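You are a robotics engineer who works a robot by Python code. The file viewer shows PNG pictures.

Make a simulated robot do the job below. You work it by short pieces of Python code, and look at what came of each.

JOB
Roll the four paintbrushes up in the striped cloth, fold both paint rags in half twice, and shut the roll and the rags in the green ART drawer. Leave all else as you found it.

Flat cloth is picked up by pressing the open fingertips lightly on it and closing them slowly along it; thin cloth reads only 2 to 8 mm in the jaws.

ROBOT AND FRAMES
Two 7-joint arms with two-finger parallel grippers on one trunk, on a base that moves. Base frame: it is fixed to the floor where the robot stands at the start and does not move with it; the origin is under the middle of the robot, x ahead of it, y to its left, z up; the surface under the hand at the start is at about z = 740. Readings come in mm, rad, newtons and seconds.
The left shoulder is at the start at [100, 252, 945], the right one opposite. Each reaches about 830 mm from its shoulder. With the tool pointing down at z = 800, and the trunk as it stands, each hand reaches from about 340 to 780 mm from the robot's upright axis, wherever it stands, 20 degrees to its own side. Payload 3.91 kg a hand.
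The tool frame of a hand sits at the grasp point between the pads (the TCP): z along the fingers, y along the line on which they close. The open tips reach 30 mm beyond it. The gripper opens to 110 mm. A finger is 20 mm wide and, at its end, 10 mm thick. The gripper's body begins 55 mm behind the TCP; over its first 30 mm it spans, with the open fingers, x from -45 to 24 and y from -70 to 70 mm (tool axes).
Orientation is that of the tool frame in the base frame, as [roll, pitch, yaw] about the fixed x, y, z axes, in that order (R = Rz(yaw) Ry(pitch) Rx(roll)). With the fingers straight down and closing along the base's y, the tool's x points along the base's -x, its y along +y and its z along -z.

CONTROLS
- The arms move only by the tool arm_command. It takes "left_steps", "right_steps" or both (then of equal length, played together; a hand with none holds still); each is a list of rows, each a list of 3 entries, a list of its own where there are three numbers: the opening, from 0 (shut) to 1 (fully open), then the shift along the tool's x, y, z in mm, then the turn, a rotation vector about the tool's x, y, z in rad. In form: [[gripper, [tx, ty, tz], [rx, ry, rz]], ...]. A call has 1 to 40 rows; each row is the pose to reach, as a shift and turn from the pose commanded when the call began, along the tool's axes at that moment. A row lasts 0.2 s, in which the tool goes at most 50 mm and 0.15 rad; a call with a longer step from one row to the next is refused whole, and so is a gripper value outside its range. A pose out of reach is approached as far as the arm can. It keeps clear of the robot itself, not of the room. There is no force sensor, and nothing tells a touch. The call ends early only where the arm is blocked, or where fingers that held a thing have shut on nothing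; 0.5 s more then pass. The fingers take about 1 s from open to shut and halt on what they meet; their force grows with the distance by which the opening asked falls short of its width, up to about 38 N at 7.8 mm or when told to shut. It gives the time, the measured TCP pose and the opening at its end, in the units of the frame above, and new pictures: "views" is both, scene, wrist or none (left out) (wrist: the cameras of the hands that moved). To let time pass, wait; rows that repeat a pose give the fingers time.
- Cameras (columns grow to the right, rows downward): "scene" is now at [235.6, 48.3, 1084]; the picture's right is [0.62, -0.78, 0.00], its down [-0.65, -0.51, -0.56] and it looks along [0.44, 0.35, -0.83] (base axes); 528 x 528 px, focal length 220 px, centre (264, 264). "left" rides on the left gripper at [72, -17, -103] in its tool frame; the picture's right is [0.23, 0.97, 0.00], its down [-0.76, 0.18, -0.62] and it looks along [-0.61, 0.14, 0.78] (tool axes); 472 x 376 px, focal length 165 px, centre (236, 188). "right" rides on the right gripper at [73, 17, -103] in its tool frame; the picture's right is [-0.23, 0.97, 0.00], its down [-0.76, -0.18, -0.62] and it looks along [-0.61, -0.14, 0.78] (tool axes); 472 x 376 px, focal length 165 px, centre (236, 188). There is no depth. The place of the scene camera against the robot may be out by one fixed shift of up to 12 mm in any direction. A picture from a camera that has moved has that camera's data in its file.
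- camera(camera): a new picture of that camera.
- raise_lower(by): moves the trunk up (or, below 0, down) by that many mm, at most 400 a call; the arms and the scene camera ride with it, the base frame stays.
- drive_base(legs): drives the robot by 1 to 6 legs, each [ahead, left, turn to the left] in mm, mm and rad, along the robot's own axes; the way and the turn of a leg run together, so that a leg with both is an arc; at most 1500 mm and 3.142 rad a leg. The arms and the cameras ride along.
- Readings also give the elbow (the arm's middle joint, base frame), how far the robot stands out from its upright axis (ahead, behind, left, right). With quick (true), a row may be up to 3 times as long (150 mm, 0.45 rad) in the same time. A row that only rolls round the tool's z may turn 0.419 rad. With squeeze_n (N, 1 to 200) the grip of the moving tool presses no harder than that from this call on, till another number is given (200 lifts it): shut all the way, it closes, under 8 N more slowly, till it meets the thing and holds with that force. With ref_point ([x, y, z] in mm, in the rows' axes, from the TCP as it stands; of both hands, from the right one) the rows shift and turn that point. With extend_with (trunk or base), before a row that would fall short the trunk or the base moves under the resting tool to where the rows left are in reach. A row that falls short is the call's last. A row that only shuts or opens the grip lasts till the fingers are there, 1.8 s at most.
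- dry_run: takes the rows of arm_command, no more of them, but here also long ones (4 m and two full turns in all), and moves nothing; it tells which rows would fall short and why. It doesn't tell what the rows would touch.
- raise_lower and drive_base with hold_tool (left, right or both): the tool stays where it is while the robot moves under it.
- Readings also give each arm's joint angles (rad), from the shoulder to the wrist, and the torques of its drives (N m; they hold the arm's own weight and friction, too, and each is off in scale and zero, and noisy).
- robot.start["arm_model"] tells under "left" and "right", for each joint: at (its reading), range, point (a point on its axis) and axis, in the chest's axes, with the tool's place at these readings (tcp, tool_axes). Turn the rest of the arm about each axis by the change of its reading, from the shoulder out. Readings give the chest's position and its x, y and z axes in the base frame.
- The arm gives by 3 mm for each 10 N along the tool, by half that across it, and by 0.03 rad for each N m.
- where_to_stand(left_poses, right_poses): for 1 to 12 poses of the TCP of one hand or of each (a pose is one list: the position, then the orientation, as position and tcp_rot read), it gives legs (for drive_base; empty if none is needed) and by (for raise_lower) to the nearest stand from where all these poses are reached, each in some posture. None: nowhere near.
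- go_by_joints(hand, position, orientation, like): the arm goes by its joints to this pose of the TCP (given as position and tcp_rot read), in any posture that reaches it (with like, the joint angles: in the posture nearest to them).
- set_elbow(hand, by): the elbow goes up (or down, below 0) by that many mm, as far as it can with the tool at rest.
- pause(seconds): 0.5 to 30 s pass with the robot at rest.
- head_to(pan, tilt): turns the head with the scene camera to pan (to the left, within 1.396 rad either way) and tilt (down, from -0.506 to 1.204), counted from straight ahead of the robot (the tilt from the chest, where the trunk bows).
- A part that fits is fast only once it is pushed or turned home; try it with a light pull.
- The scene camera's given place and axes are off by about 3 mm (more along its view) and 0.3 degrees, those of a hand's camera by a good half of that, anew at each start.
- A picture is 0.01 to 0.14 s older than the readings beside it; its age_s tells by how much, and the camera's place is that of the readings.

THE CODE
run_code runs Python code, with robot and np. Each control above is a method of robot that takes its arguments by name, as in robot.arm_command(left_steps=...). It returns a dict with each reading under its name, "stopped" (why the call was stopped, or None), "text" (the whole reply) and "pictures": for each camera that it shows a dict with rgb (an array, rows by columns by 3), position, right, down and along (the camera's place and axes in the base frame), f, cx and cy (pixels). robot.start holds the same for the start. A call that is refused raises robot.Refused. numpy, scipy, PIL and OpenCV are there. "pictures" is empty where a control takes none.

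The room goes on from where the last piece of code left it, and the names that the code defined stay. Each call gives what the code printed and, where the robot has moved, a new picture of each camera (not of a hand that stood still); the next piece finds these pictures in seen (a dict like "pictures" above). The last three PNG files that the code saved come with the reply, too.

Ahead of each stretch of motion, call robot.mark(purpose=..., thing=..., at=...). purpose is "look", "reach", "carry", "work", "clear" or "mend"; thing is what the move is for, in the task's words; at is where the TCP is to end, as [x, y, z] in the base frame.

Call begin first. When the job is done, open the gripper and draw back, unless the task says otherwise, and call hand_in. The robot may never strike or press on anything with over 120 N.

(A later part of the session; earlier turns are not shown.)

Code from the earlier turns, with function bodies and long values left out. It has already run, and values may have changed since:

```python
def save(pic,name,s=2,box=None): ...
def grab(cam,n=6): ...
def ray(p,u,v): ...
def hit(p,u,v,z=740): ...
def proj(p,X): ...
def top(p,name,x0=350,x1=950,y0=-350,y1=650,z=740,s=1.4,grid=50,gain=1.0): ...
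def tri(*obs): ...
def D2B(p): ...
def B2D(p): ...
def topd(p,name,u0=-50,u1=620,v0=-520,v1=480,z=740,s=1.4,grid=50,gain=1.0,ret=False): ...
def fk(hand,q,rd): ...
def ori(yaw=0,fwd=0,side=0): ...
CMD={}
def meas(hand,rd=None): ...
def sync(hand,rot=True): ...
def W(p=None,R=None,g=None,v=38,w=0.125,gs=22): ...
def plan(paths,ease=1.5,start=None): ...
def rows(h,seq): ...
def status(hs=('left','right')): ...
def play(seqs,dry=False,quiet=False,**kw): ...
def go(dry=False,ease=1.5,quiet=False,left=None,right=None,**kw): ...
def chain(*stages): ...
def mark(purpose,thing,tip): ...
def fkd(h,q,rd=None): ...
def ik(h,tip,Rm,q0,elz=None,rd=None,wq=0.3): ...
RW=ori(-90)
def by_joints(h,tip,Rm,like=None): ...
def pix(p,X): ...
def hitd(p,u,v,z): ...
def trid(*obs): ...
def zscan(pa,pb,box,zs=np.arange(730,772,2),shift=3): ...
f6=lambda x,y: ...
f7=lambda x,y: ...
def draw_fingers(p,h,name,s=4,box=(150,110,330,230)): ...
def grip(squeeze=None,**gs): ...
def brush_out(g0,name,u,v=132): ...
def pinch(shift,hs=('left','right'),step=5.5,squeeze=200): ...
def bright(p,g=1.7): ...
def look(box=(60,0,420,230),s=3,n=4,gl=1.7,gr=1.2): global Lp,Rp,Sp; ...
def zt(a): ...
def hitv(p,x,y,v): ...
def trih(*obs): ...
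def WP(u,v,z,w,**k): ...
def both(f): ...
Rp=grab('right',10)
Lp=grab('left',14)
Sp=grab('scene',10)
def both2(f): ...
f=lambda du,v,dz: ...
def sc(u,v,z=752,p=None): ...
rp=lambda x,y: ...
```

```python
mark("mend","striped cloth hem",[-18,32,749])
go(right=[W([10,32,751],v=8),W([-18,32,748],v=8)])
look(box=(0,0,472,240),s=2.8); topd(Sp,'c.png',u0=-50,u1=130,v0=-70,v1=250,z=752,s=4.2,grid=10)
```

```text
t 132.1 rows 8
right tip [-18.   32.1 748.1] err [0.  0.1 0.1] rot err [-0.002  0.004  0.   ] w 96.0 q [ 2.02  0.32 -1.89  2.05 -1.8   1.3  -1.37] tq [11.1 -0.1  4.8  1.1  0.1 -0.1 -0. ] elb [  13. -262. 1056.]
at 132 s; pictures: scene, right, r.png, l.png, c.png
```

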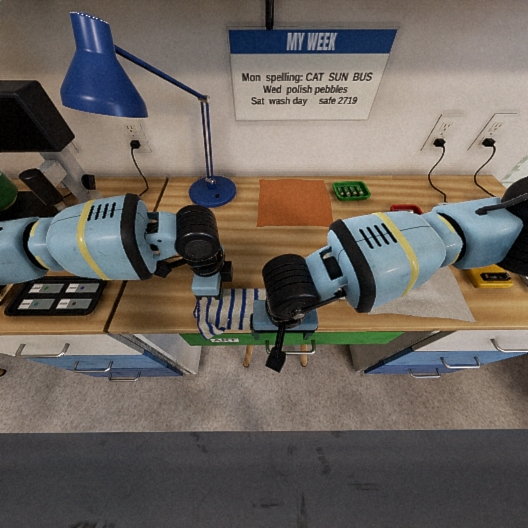

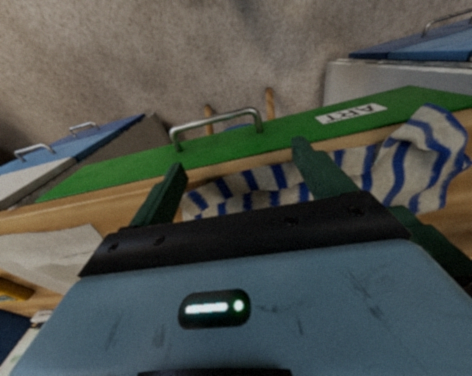

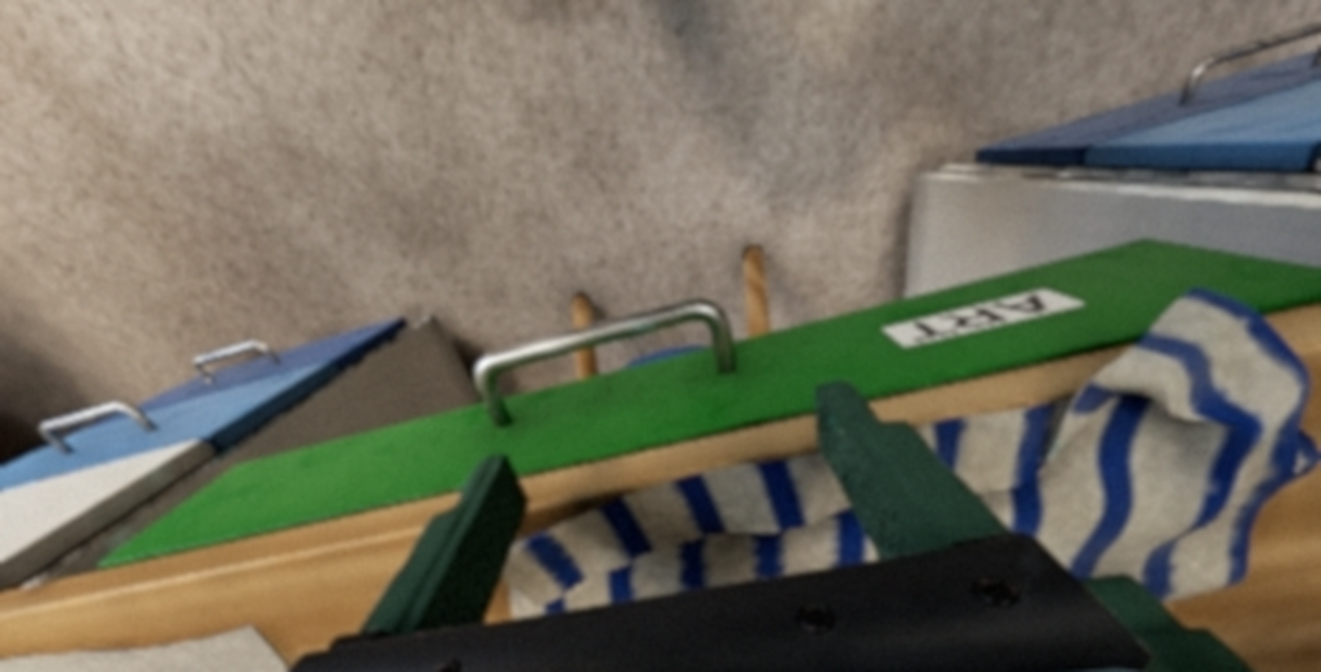

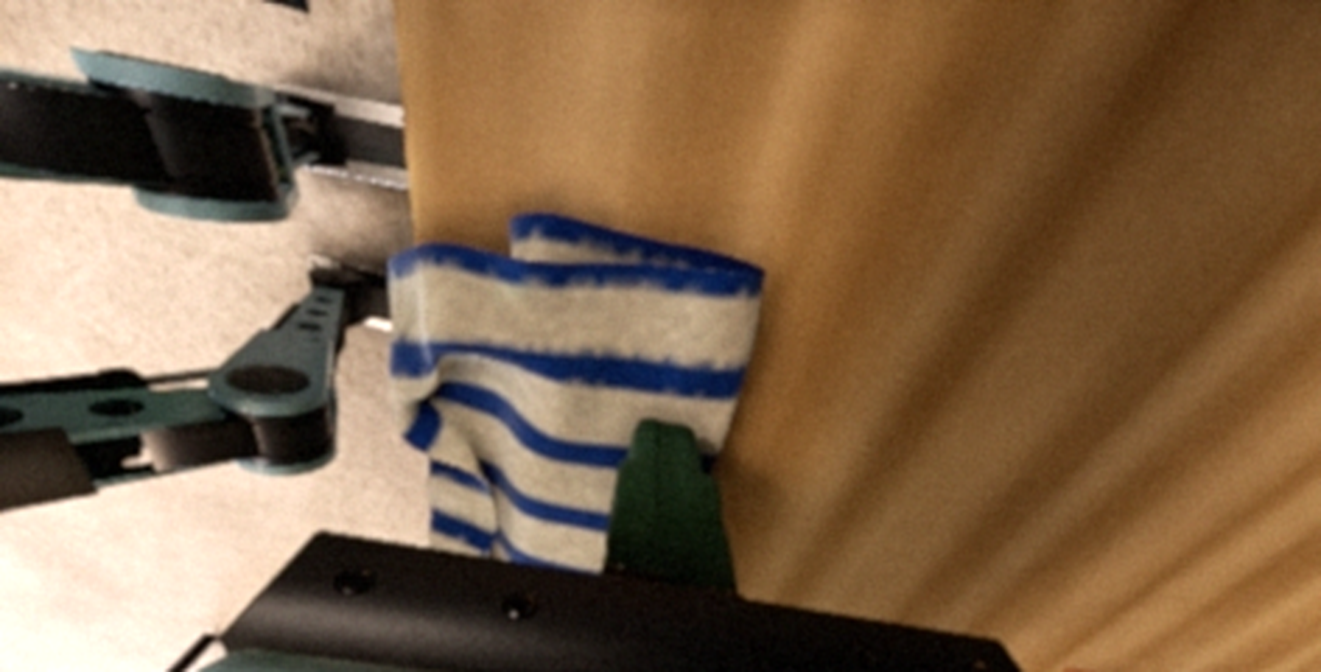

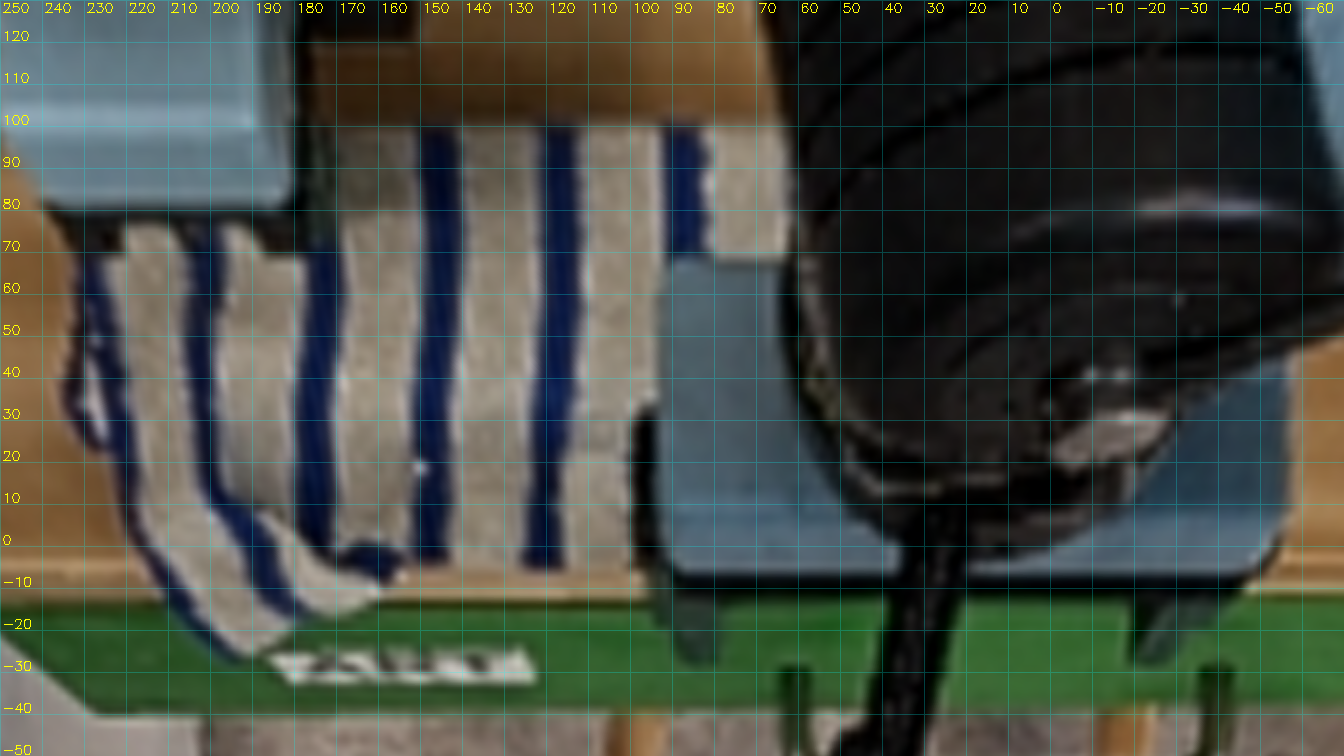

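```python
mark("reach","striped cloth roll",[68,92,745])
go(right=[W([-20,25,790],v=20),W([10,-100,830],ori(-30),80),W([70,-230,835],ori(-70),70)],
   left=[W([83,178,770],v=15),W([76,150,785],g=50),W([68,92,782],g=80)])
look(box=(0,0,472,240),s=2.8); topd(Sp,'c.png',u0=-50,u1=130,v0=-70,v1=250,z=752,s=4.2,grid=10); topd(Lp,'r.png',u0=-30,u1=130,v0=20,v1=200,z=755,s=5,grid=10,gain=1.8)
```

```text
t 135.2 rows 14
left tip [ 67.6  91.9 781.4] err [-0.4 -0.1 -0.6] rot err [ 0.002 -0.002 -0.002] w 78.5 q [ 1.91  0.31 -1.62  1.78  1.37 -1.5  -0.09] tq [17.9 -0.6  7.8  0.5 -0.1 -0.1  0.1] elb [  10.  394. 1028.]
right tip [  69.5 -230.4  834.7] err [-0.5 -0.4 -0.3] rot err [-0.004  0.005  0.004] w 70.0 q [ 2.21  1.07 -1.82  2.04 -1.59  1.42 -0.96] tq [ 9.9  0.3  4.8 -0.6  0.2  0.1  0.1] elb [-127. -462. 1104.]
at 135 s; pictures: scene, right, left, l.png, c.png, r.png
```

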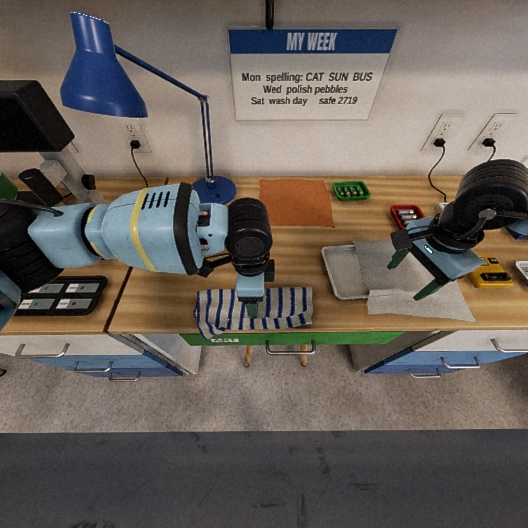

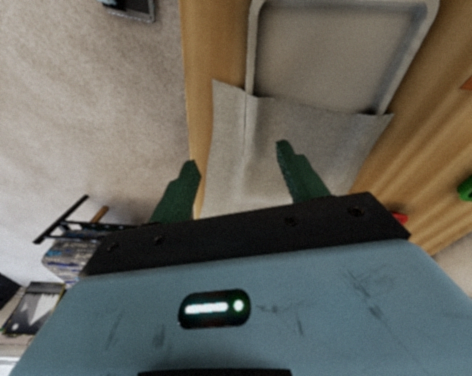

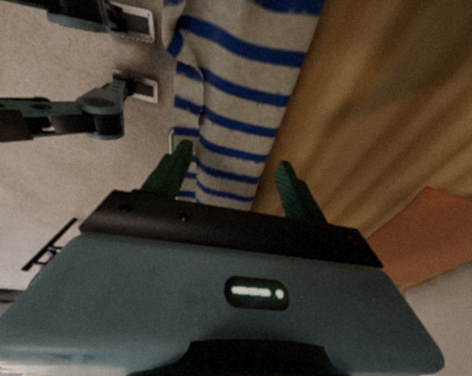

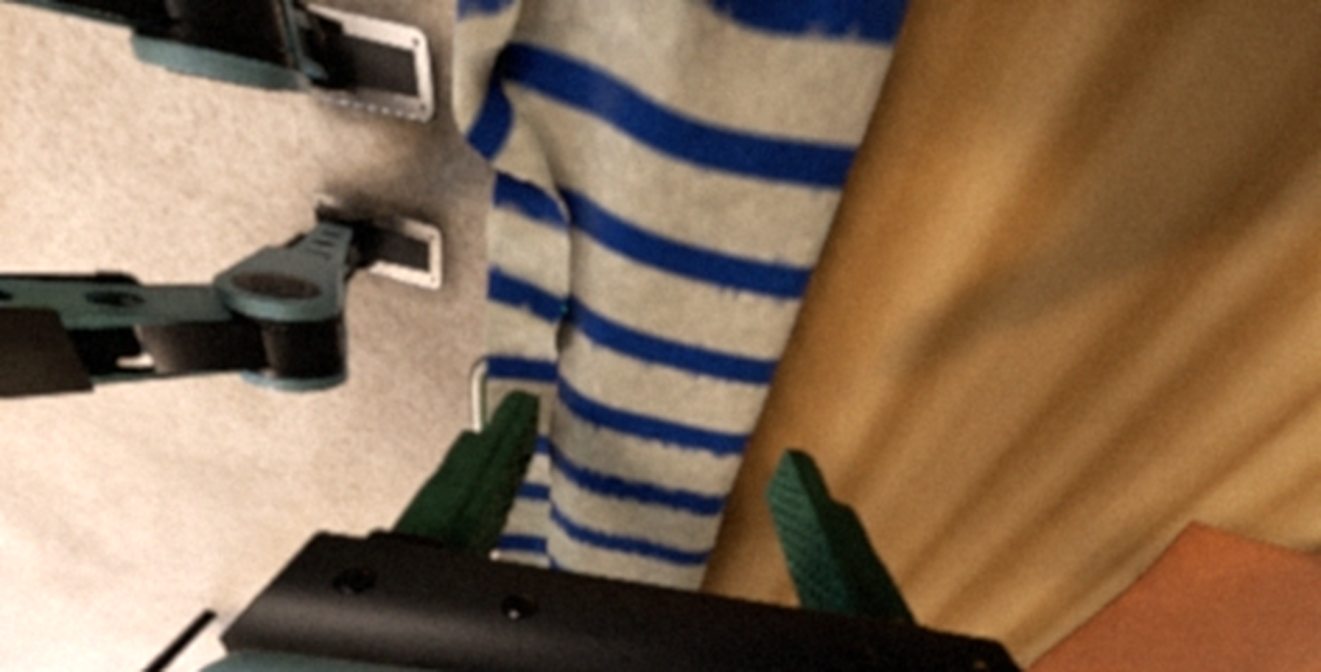

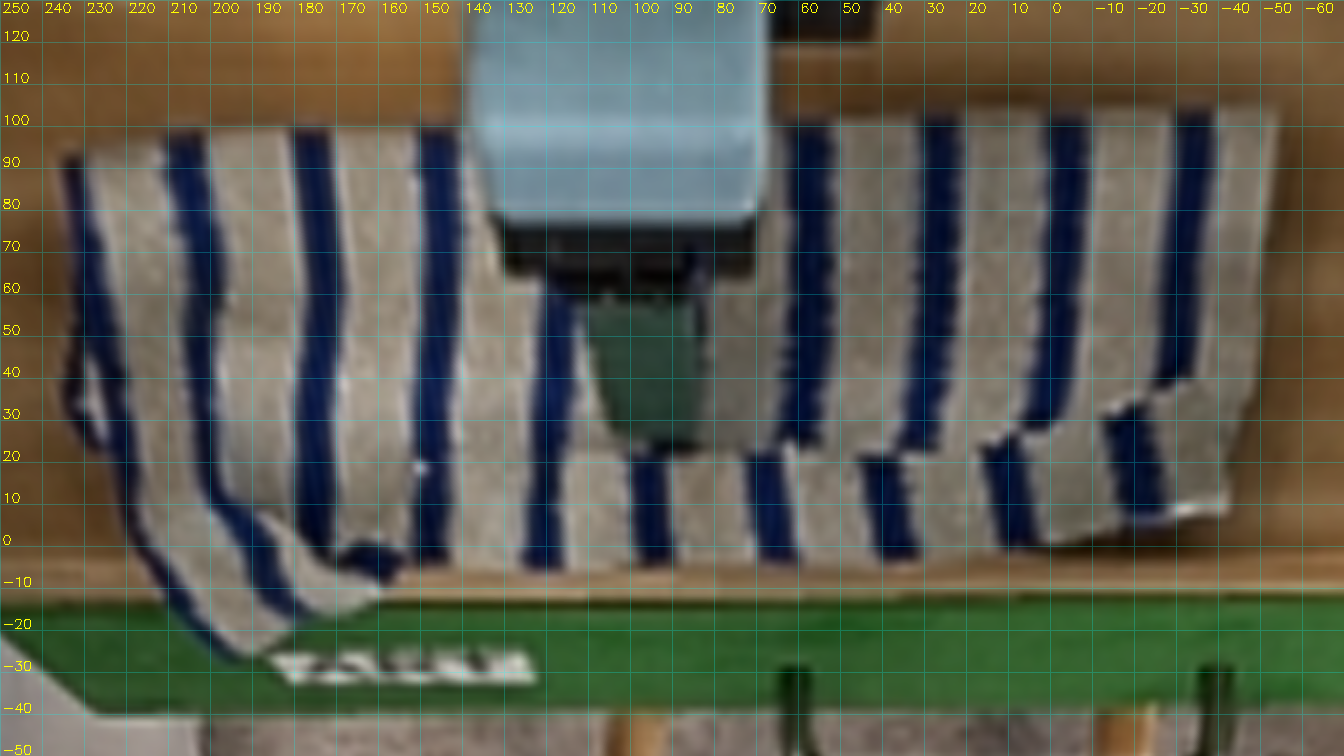

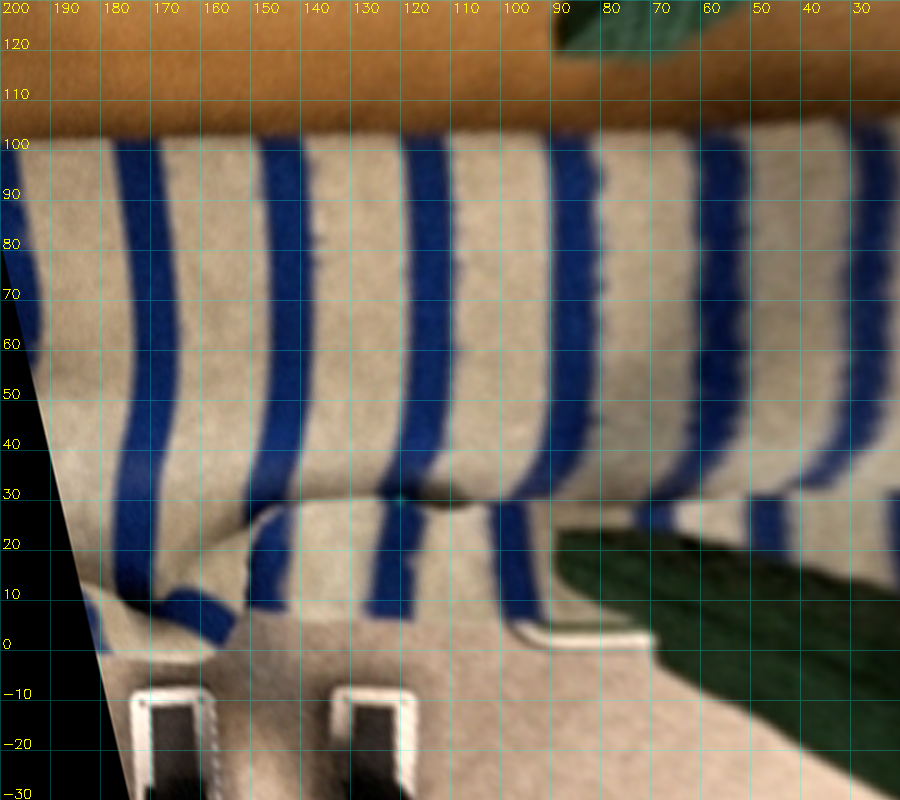

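```python
mark("reach","striped cloth roll",[70,90,745.5])
go(left=[W([70.5,90,765],v=15),W([70.5,90,745.5],v=8)])
grip(squeeze=12,left=0)
look(box=(0,0,472,240),s=2.8); topd(Sp,'c.png',u0=-50,u1=130,v0=-70,v1=250,z=752,s=4.2,grid=10)
```

```text
t 136.8 rows 6
left tip [ 71.   90.5 745.7] err [0.5 0.5 0.2] rot err [-0.    -0.002 -0.002] w 78.5 q [ 1.86  0.3  -1.67  1.73  1.32 -1.44 -0.12] tq [17.7 -1.5  7.7  0.6  0.  -0.1  0.1] elb [   7.  389. 1012.]
t 139.0 rows 1
left tip [ 70.7  90.  747.4] err [ 0.2 -0.   1.9] rot err [-0.002  0.007 -0.005] w 56.5 q [ 1.86  0.3  -1.66  1.72  1.33 -1.45 -0.12] tq [16.5 -1.2  7.   0.1 -0.2 -0.   0.1] elb [   7.  388. 1012.]
at 139 s; pictures: scene, left, r.png, l.png, c.png
```

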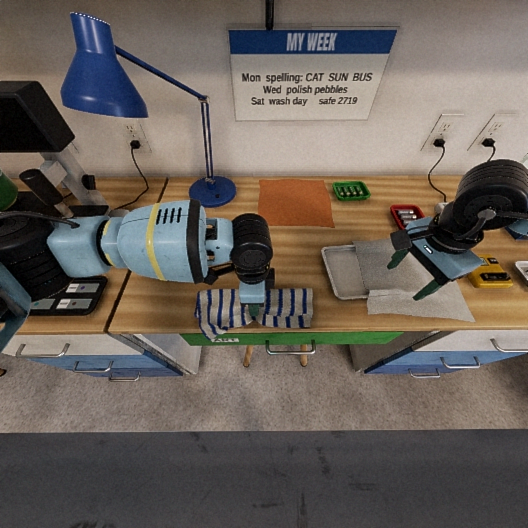

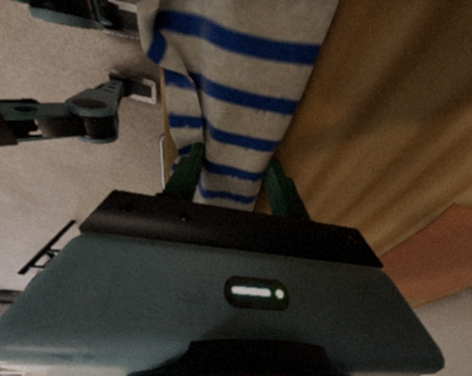

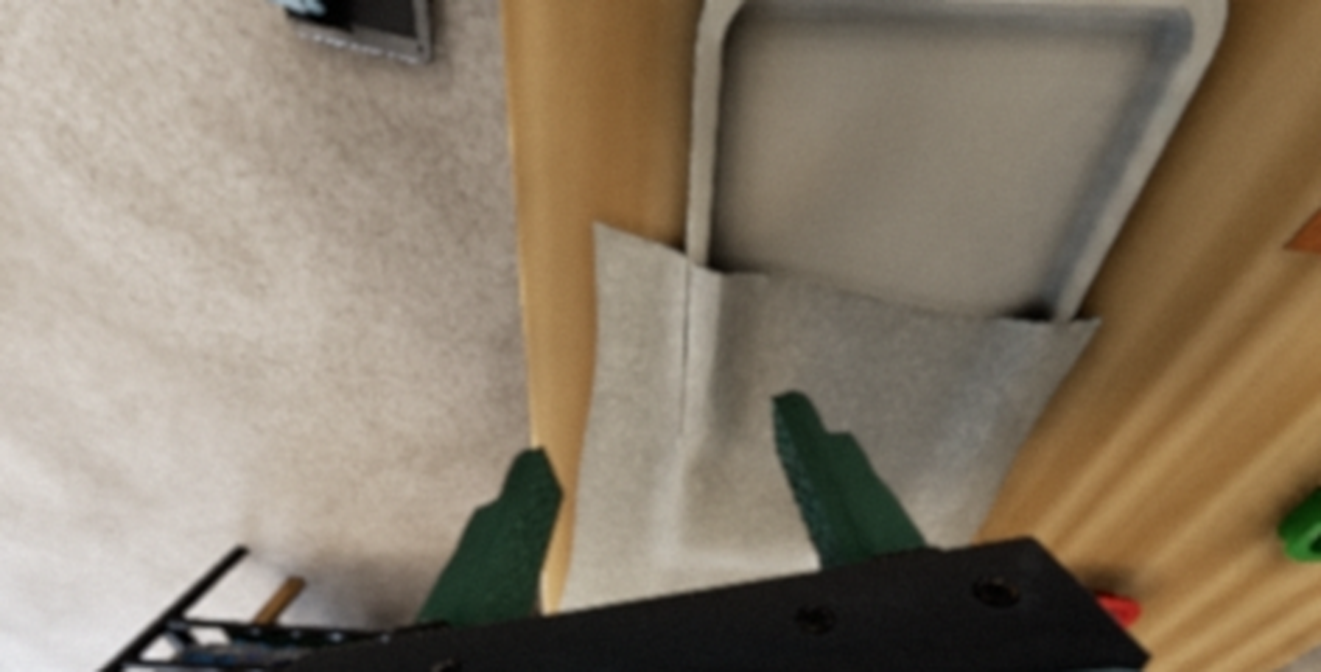

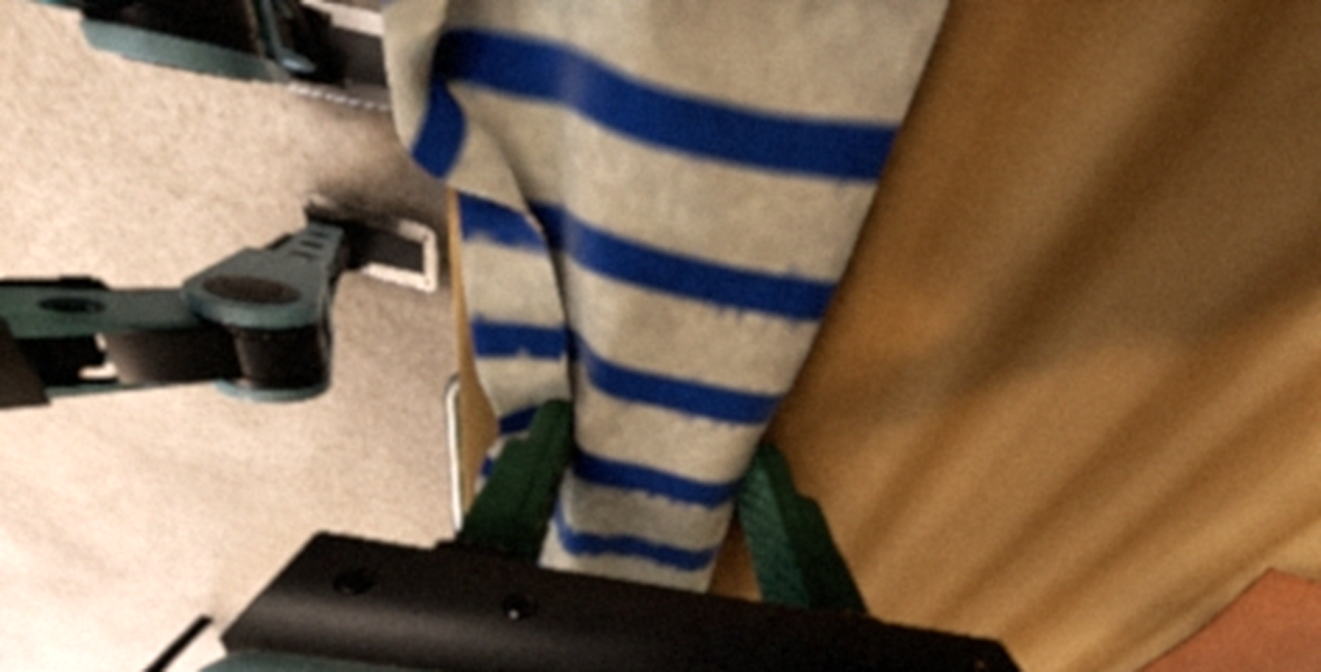

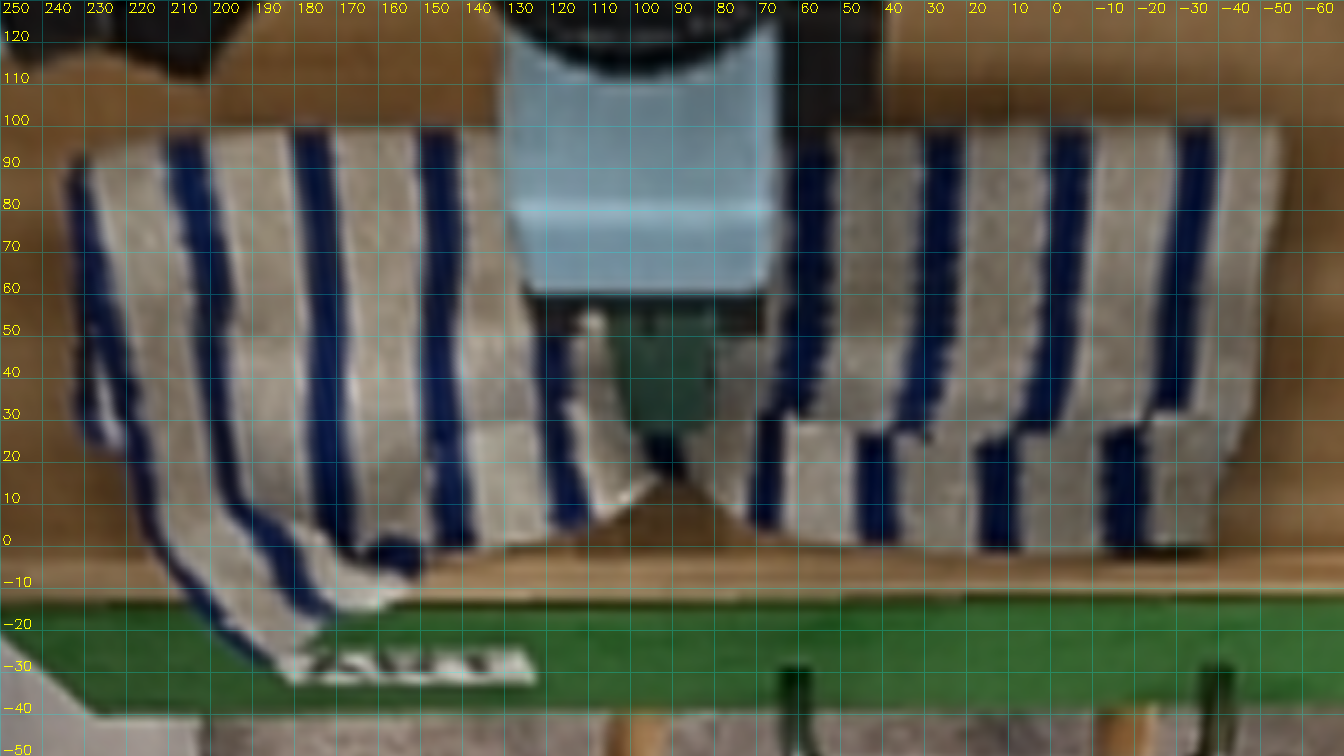

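```python
mark("work","striped cloth roll",[100,90,800])
go(left=[W([72,90,762],v=7),W([100,90,800],v=14)])
look(box=(0,0,472,240),s=2.8); save(Sp,'c.png',6,(170,220,340,360))
```

```text
STOPPED stopped in row 6 (left hand): the held thing left the tool; the commanded pose is now the measured one
time: 140.5
left_position: [554.7, 381.0, 810.6]
left_tcp_rot: [-3.14, 0.002, 1.7]
left_gripper_width: 39.4
left_joint angles: [1.911, 0.298, -1.616, 1.716, 1.379, -1.497, -0.14]
left_joint torques: [17.8, -1.27, 8.06, 0.18, 0.0, -0.06, 0.0]
left_elbow: [446.1, 668.8, 1029.2]
right_position: [582.4, 61.7, 865.1]
right_tcp_rot: [-3.136, 0.002, 2.051]
right_gripper_width: 70.0
right_joint angles: [2.208, 1.072, -1.817, 2.044, -1.593, 1.417, -0.956]
right_joint torques: [9.89, -1.23, 4.57, -0.47, 0.09, 0.0, 0.05]
right_elbow: [417.1, -193.0, 1104.3]
left joints allow a turn about the tool's z of: [2.793, -3.316]
trunk travel left (down, up): [-356.0, 159.0]
robot x, y, heading: [93.2, 301.4, 0.13]
stands out: [520.0, 300.0, 380.0, 600.0]
chest position: [150.7, 307.5, 1101.7]
chest axes: [[0.856, 0.1085, -0.5055], [-0.1257, 0.9921, 0.0], [0.5015, 0.0635, 0.8628]]
head pan, tilt: [-0.002, 0.951]
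stopped in row 6 (left hand): the held thing left the tool; the commanded pose is now the measured one
left tip [ 82.8  90.1 780.6] err [-17.2   0.1 -19.4] rot err [-0.002  0.002  0.002] w 39.4 q [ 1.91  0.3  -1.62  1.72  1.38 -1.5  -0.14] tq [17.8 -1.3  8.1  0.2  0.  -0.1  0. ] elb [  12.  389. 1029.]
Traceback (most recent call last):
  File "code61", line 3, in <module>
    go(left=[W([72,90,762],v=7),W([100,90,800],v=14)])
    ~~^^^^^^^^^^^^^^^^^^^^^^^^^^^^^^^^^^^^^^^^^^^^^^^^
  File "code10", line 74, in go
    return play(plan(paths,ease),dry=dry,quiet=quiet,**kw)
  File "code10", line 69, in play
    raise RuntimeError('stopped')
RuntimeError: stopped
at 141 s; pictures: scene, left
```

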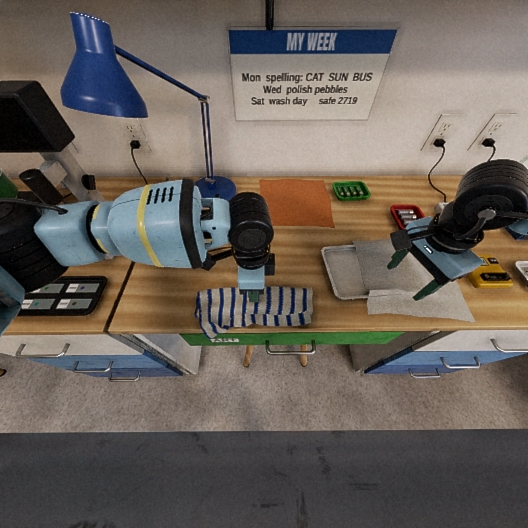

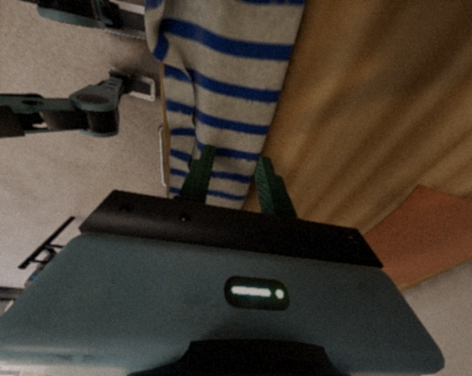

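```python
CMD['left']=(CMD['left'][0],RW,39.4)
look(box=(0,0,472,240),s=2.8); topd(Sp,'c.png',u0=-50,u1=130,v0=-70,v1=250,z=752,s=4.2,grid=10); topd(Lp,'r.png',u0=-30,u1=130,v0=20,v1=200,z=752,s=5,grid=10,gain=1.8)
```

```text
at 143 s; pictures: l.png, c.png, r.png
```

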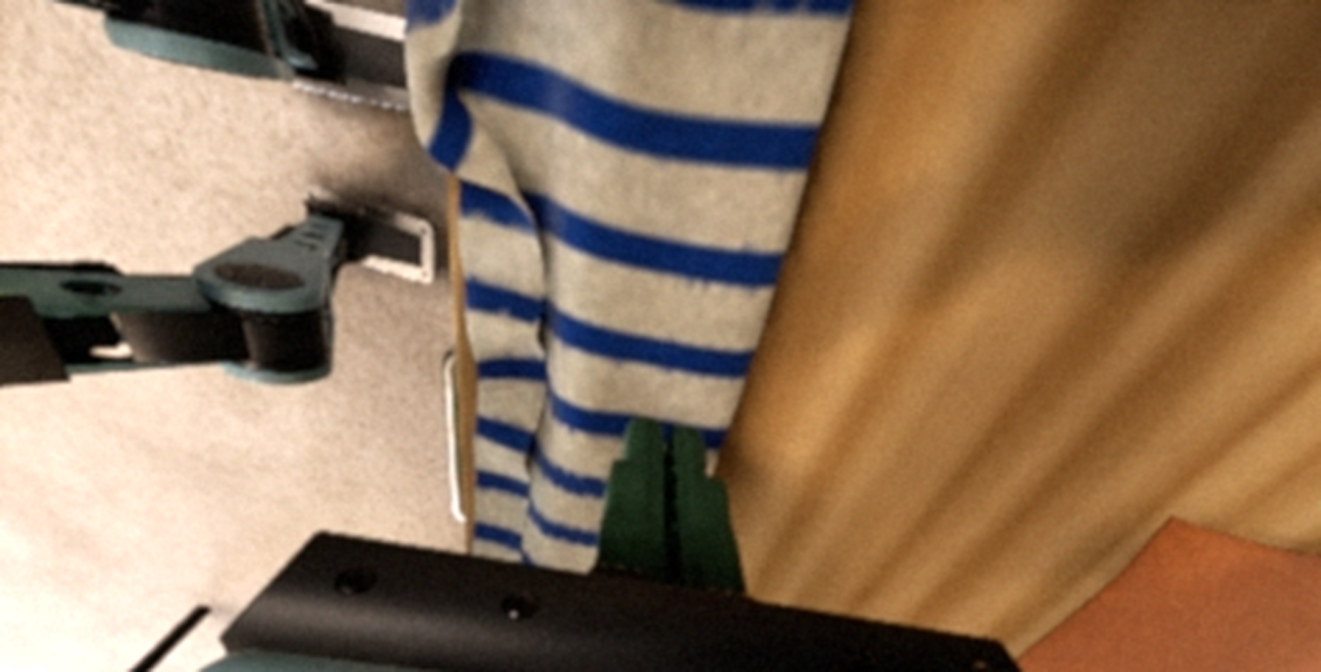

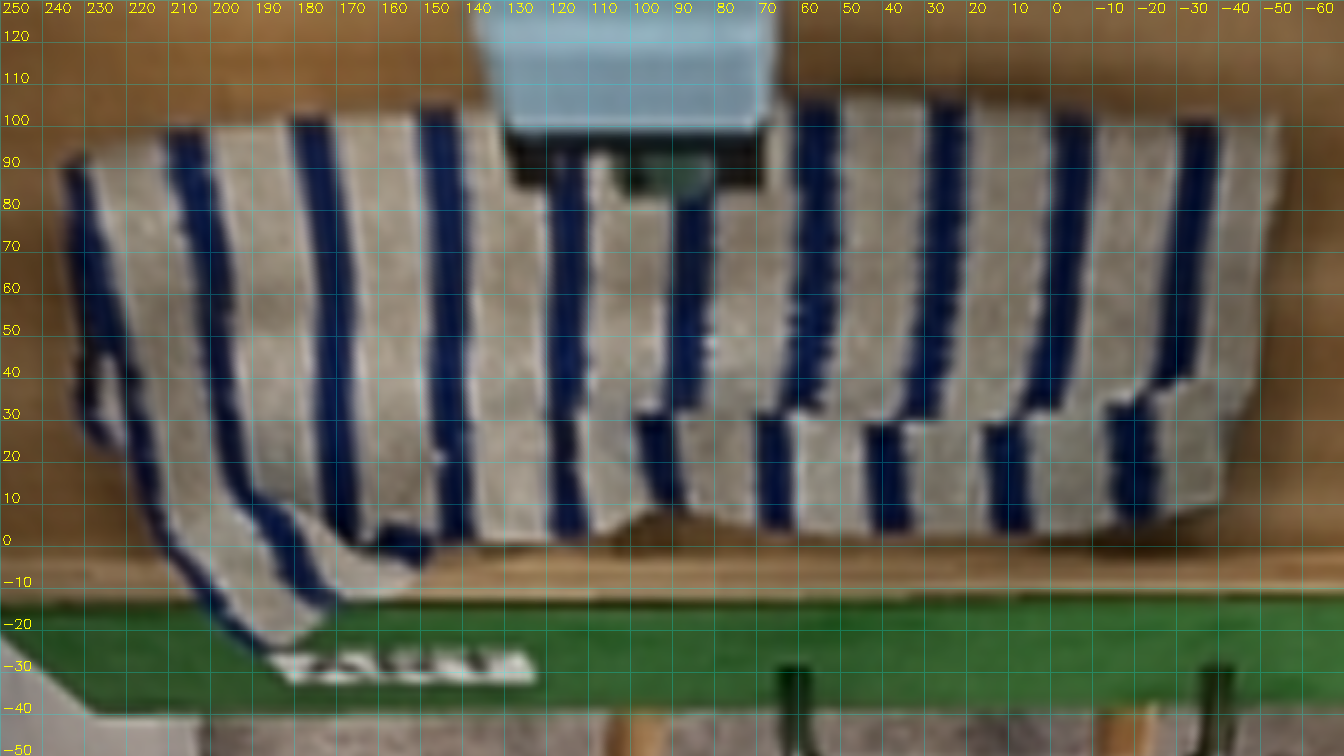

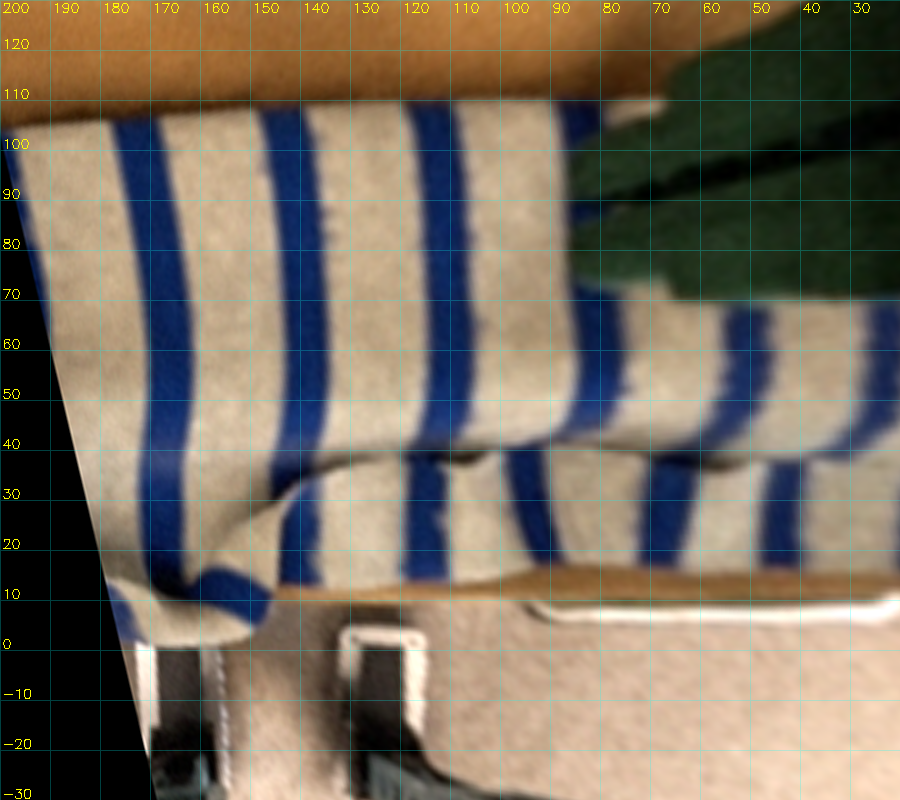

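```python
sync('left',rot=False); CMD['left']=(CMD['left'][0],RW,0)
mark("mend","striped cloth roll",[74,86,741])
go(left=[W([80,87,772],g=70),W([79.5,86,760],v=12),W([79.5,86,740.5],v=7)])
p,Rm,g=CMD['left']
play({'left':[(p+[-2,0,0],Rm,64),(p+[-4.5,0,0],Rm,58),(p+[-6,0,0],Rm,0),(p+[-6,0,0],Rm,0)]},squeeze_n=25)
look(box=(0,0,472,240),s=2.8); topd(Sp,'c.png',u0=-50,u1=130,v0=-70,v1=250,z=752,s=4.2,grid=10)
```

```text
t 145.0 rows 9
left tip [ 78.7  85.5 742.7] err [-0.8 -0.5  2.2] rot err [-0.002  0.009  0.002] w 69.8 q [ 1.85  0.28 -1.65  1.67  1.32 -1.45 -0.15] tq [16.3 -0.1  6.7 -0.4 -0.4 -0.2 -0. ] elb [   8.  382. 1007.]
t 146.2 rows 4
left tip [ 72.7  85.4 742.5] err [-0.8 -0.6  2. ] rot err [-0.004  0.008 -0.002] w 40.4 q [ 1.84  0.28 -1.65  1.7   1.31 -1.45 -0.13] tq [17.  -0.4  6.3  0.4 -0.5  0.2  0.1] elb [   7.  384. 1006.]
at 147 s; pictures: scene, left, r.png, l.png, c.png
```

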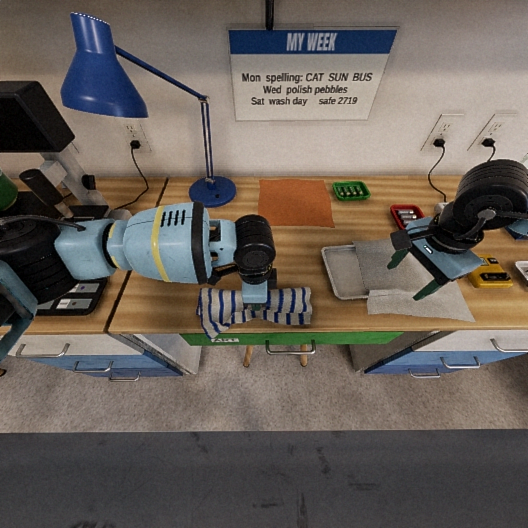

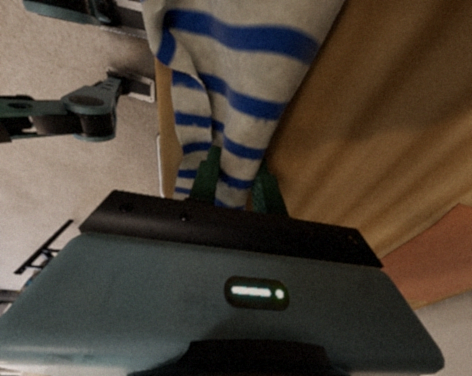

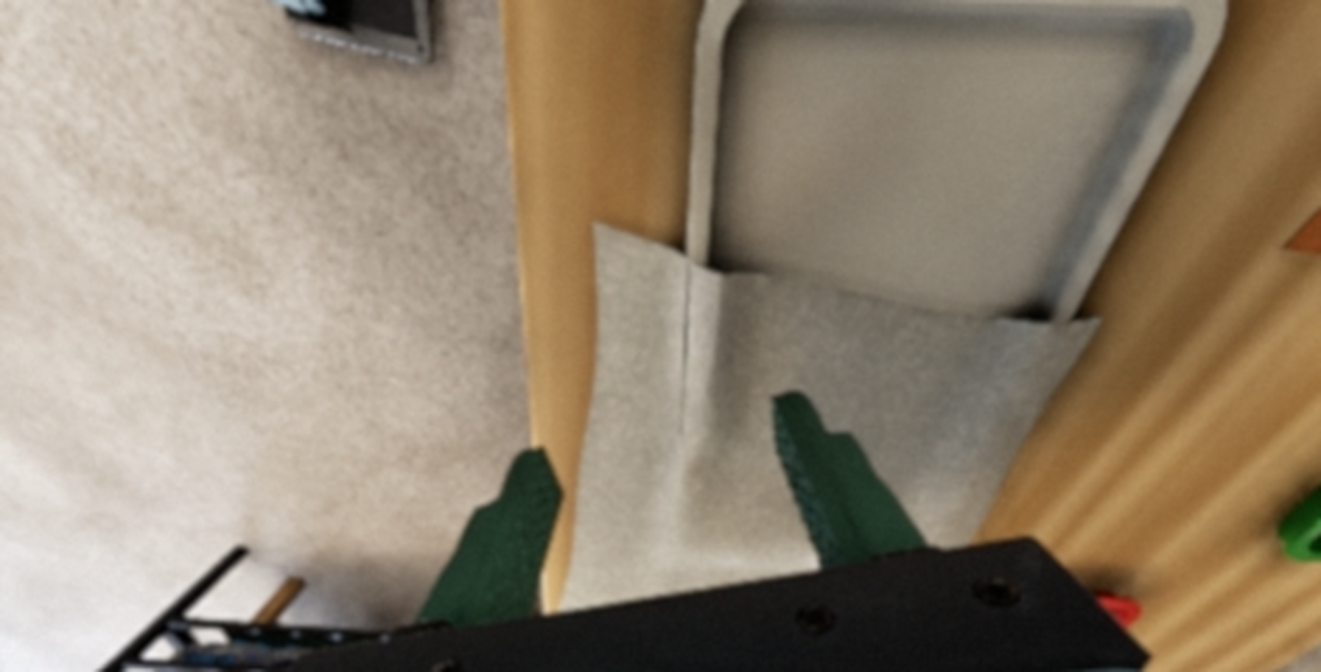

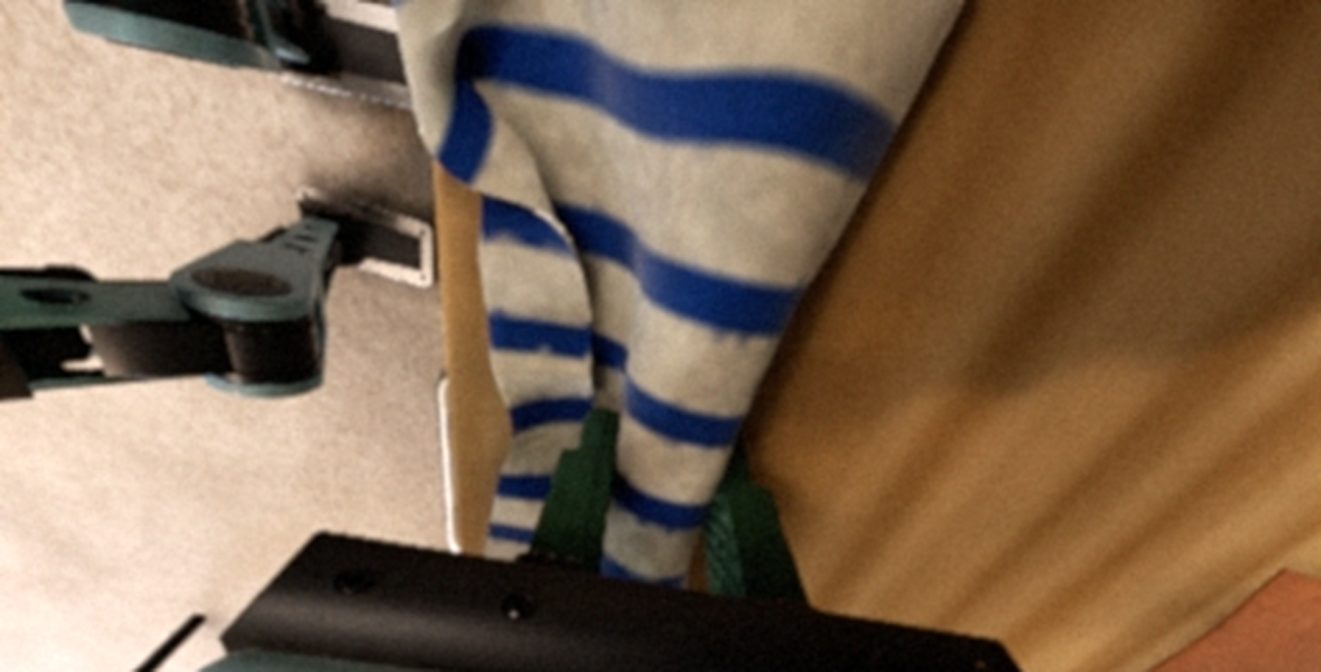

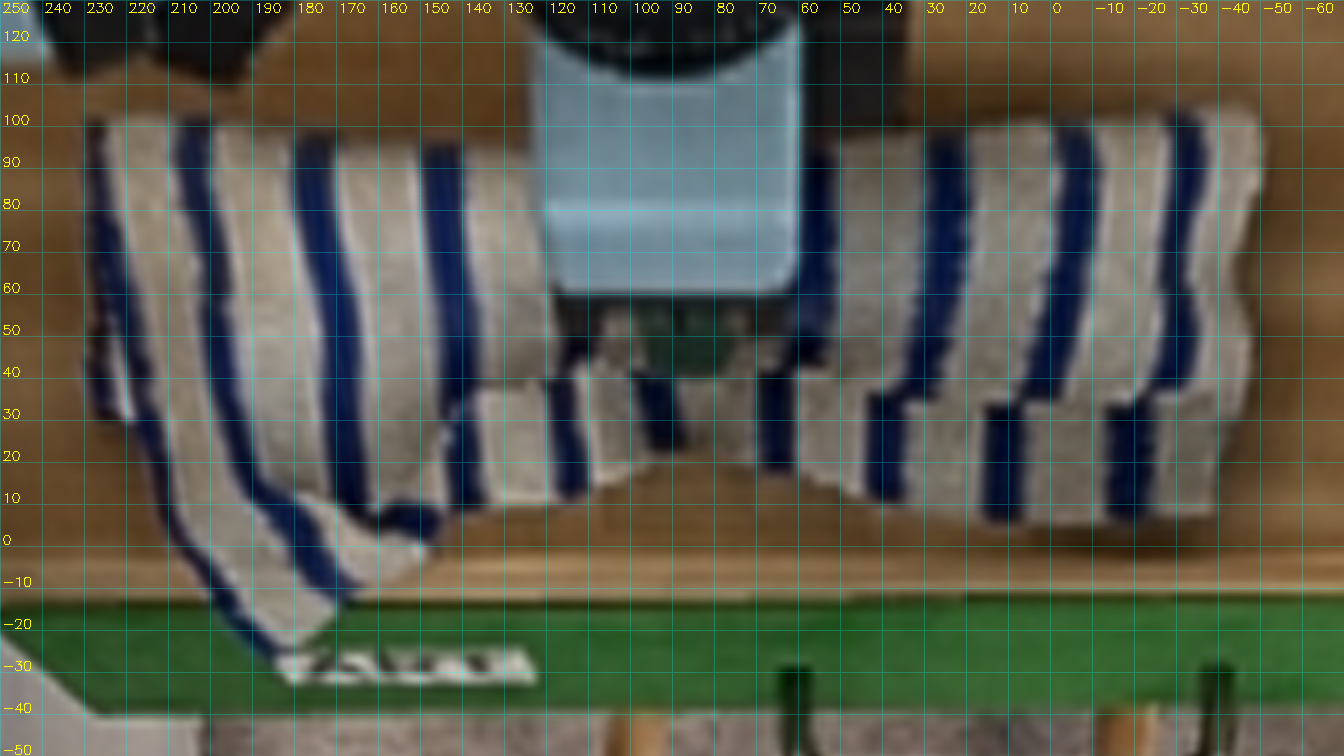

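```python
mark("work","striped cloth roll",[90,86,805])
go(left=[W([74,86,760],v=6),W([90,86,805],v=13)])
look(box=(0,0,472,240),s=2.8); save(Sp,'c.png',6,(170,220,340,360))
```

```text
t 149.2 rows 9
left tip [ 90.3  86.4 804.7] err [ 0.3  0.4 -0.3] rot err [-0.004  0.006 -0.   ] w 16.3 q [ 1.94  0.29 -1.58  1.7   1.42 -1.54 -0.16] tq [19.3 -1.4  8.4  0.   0.1 -0.2  0. ] elb [  13.  385. 1040.]
at 150 s; pictures: scene, left, r.png, l.png, c.png
```

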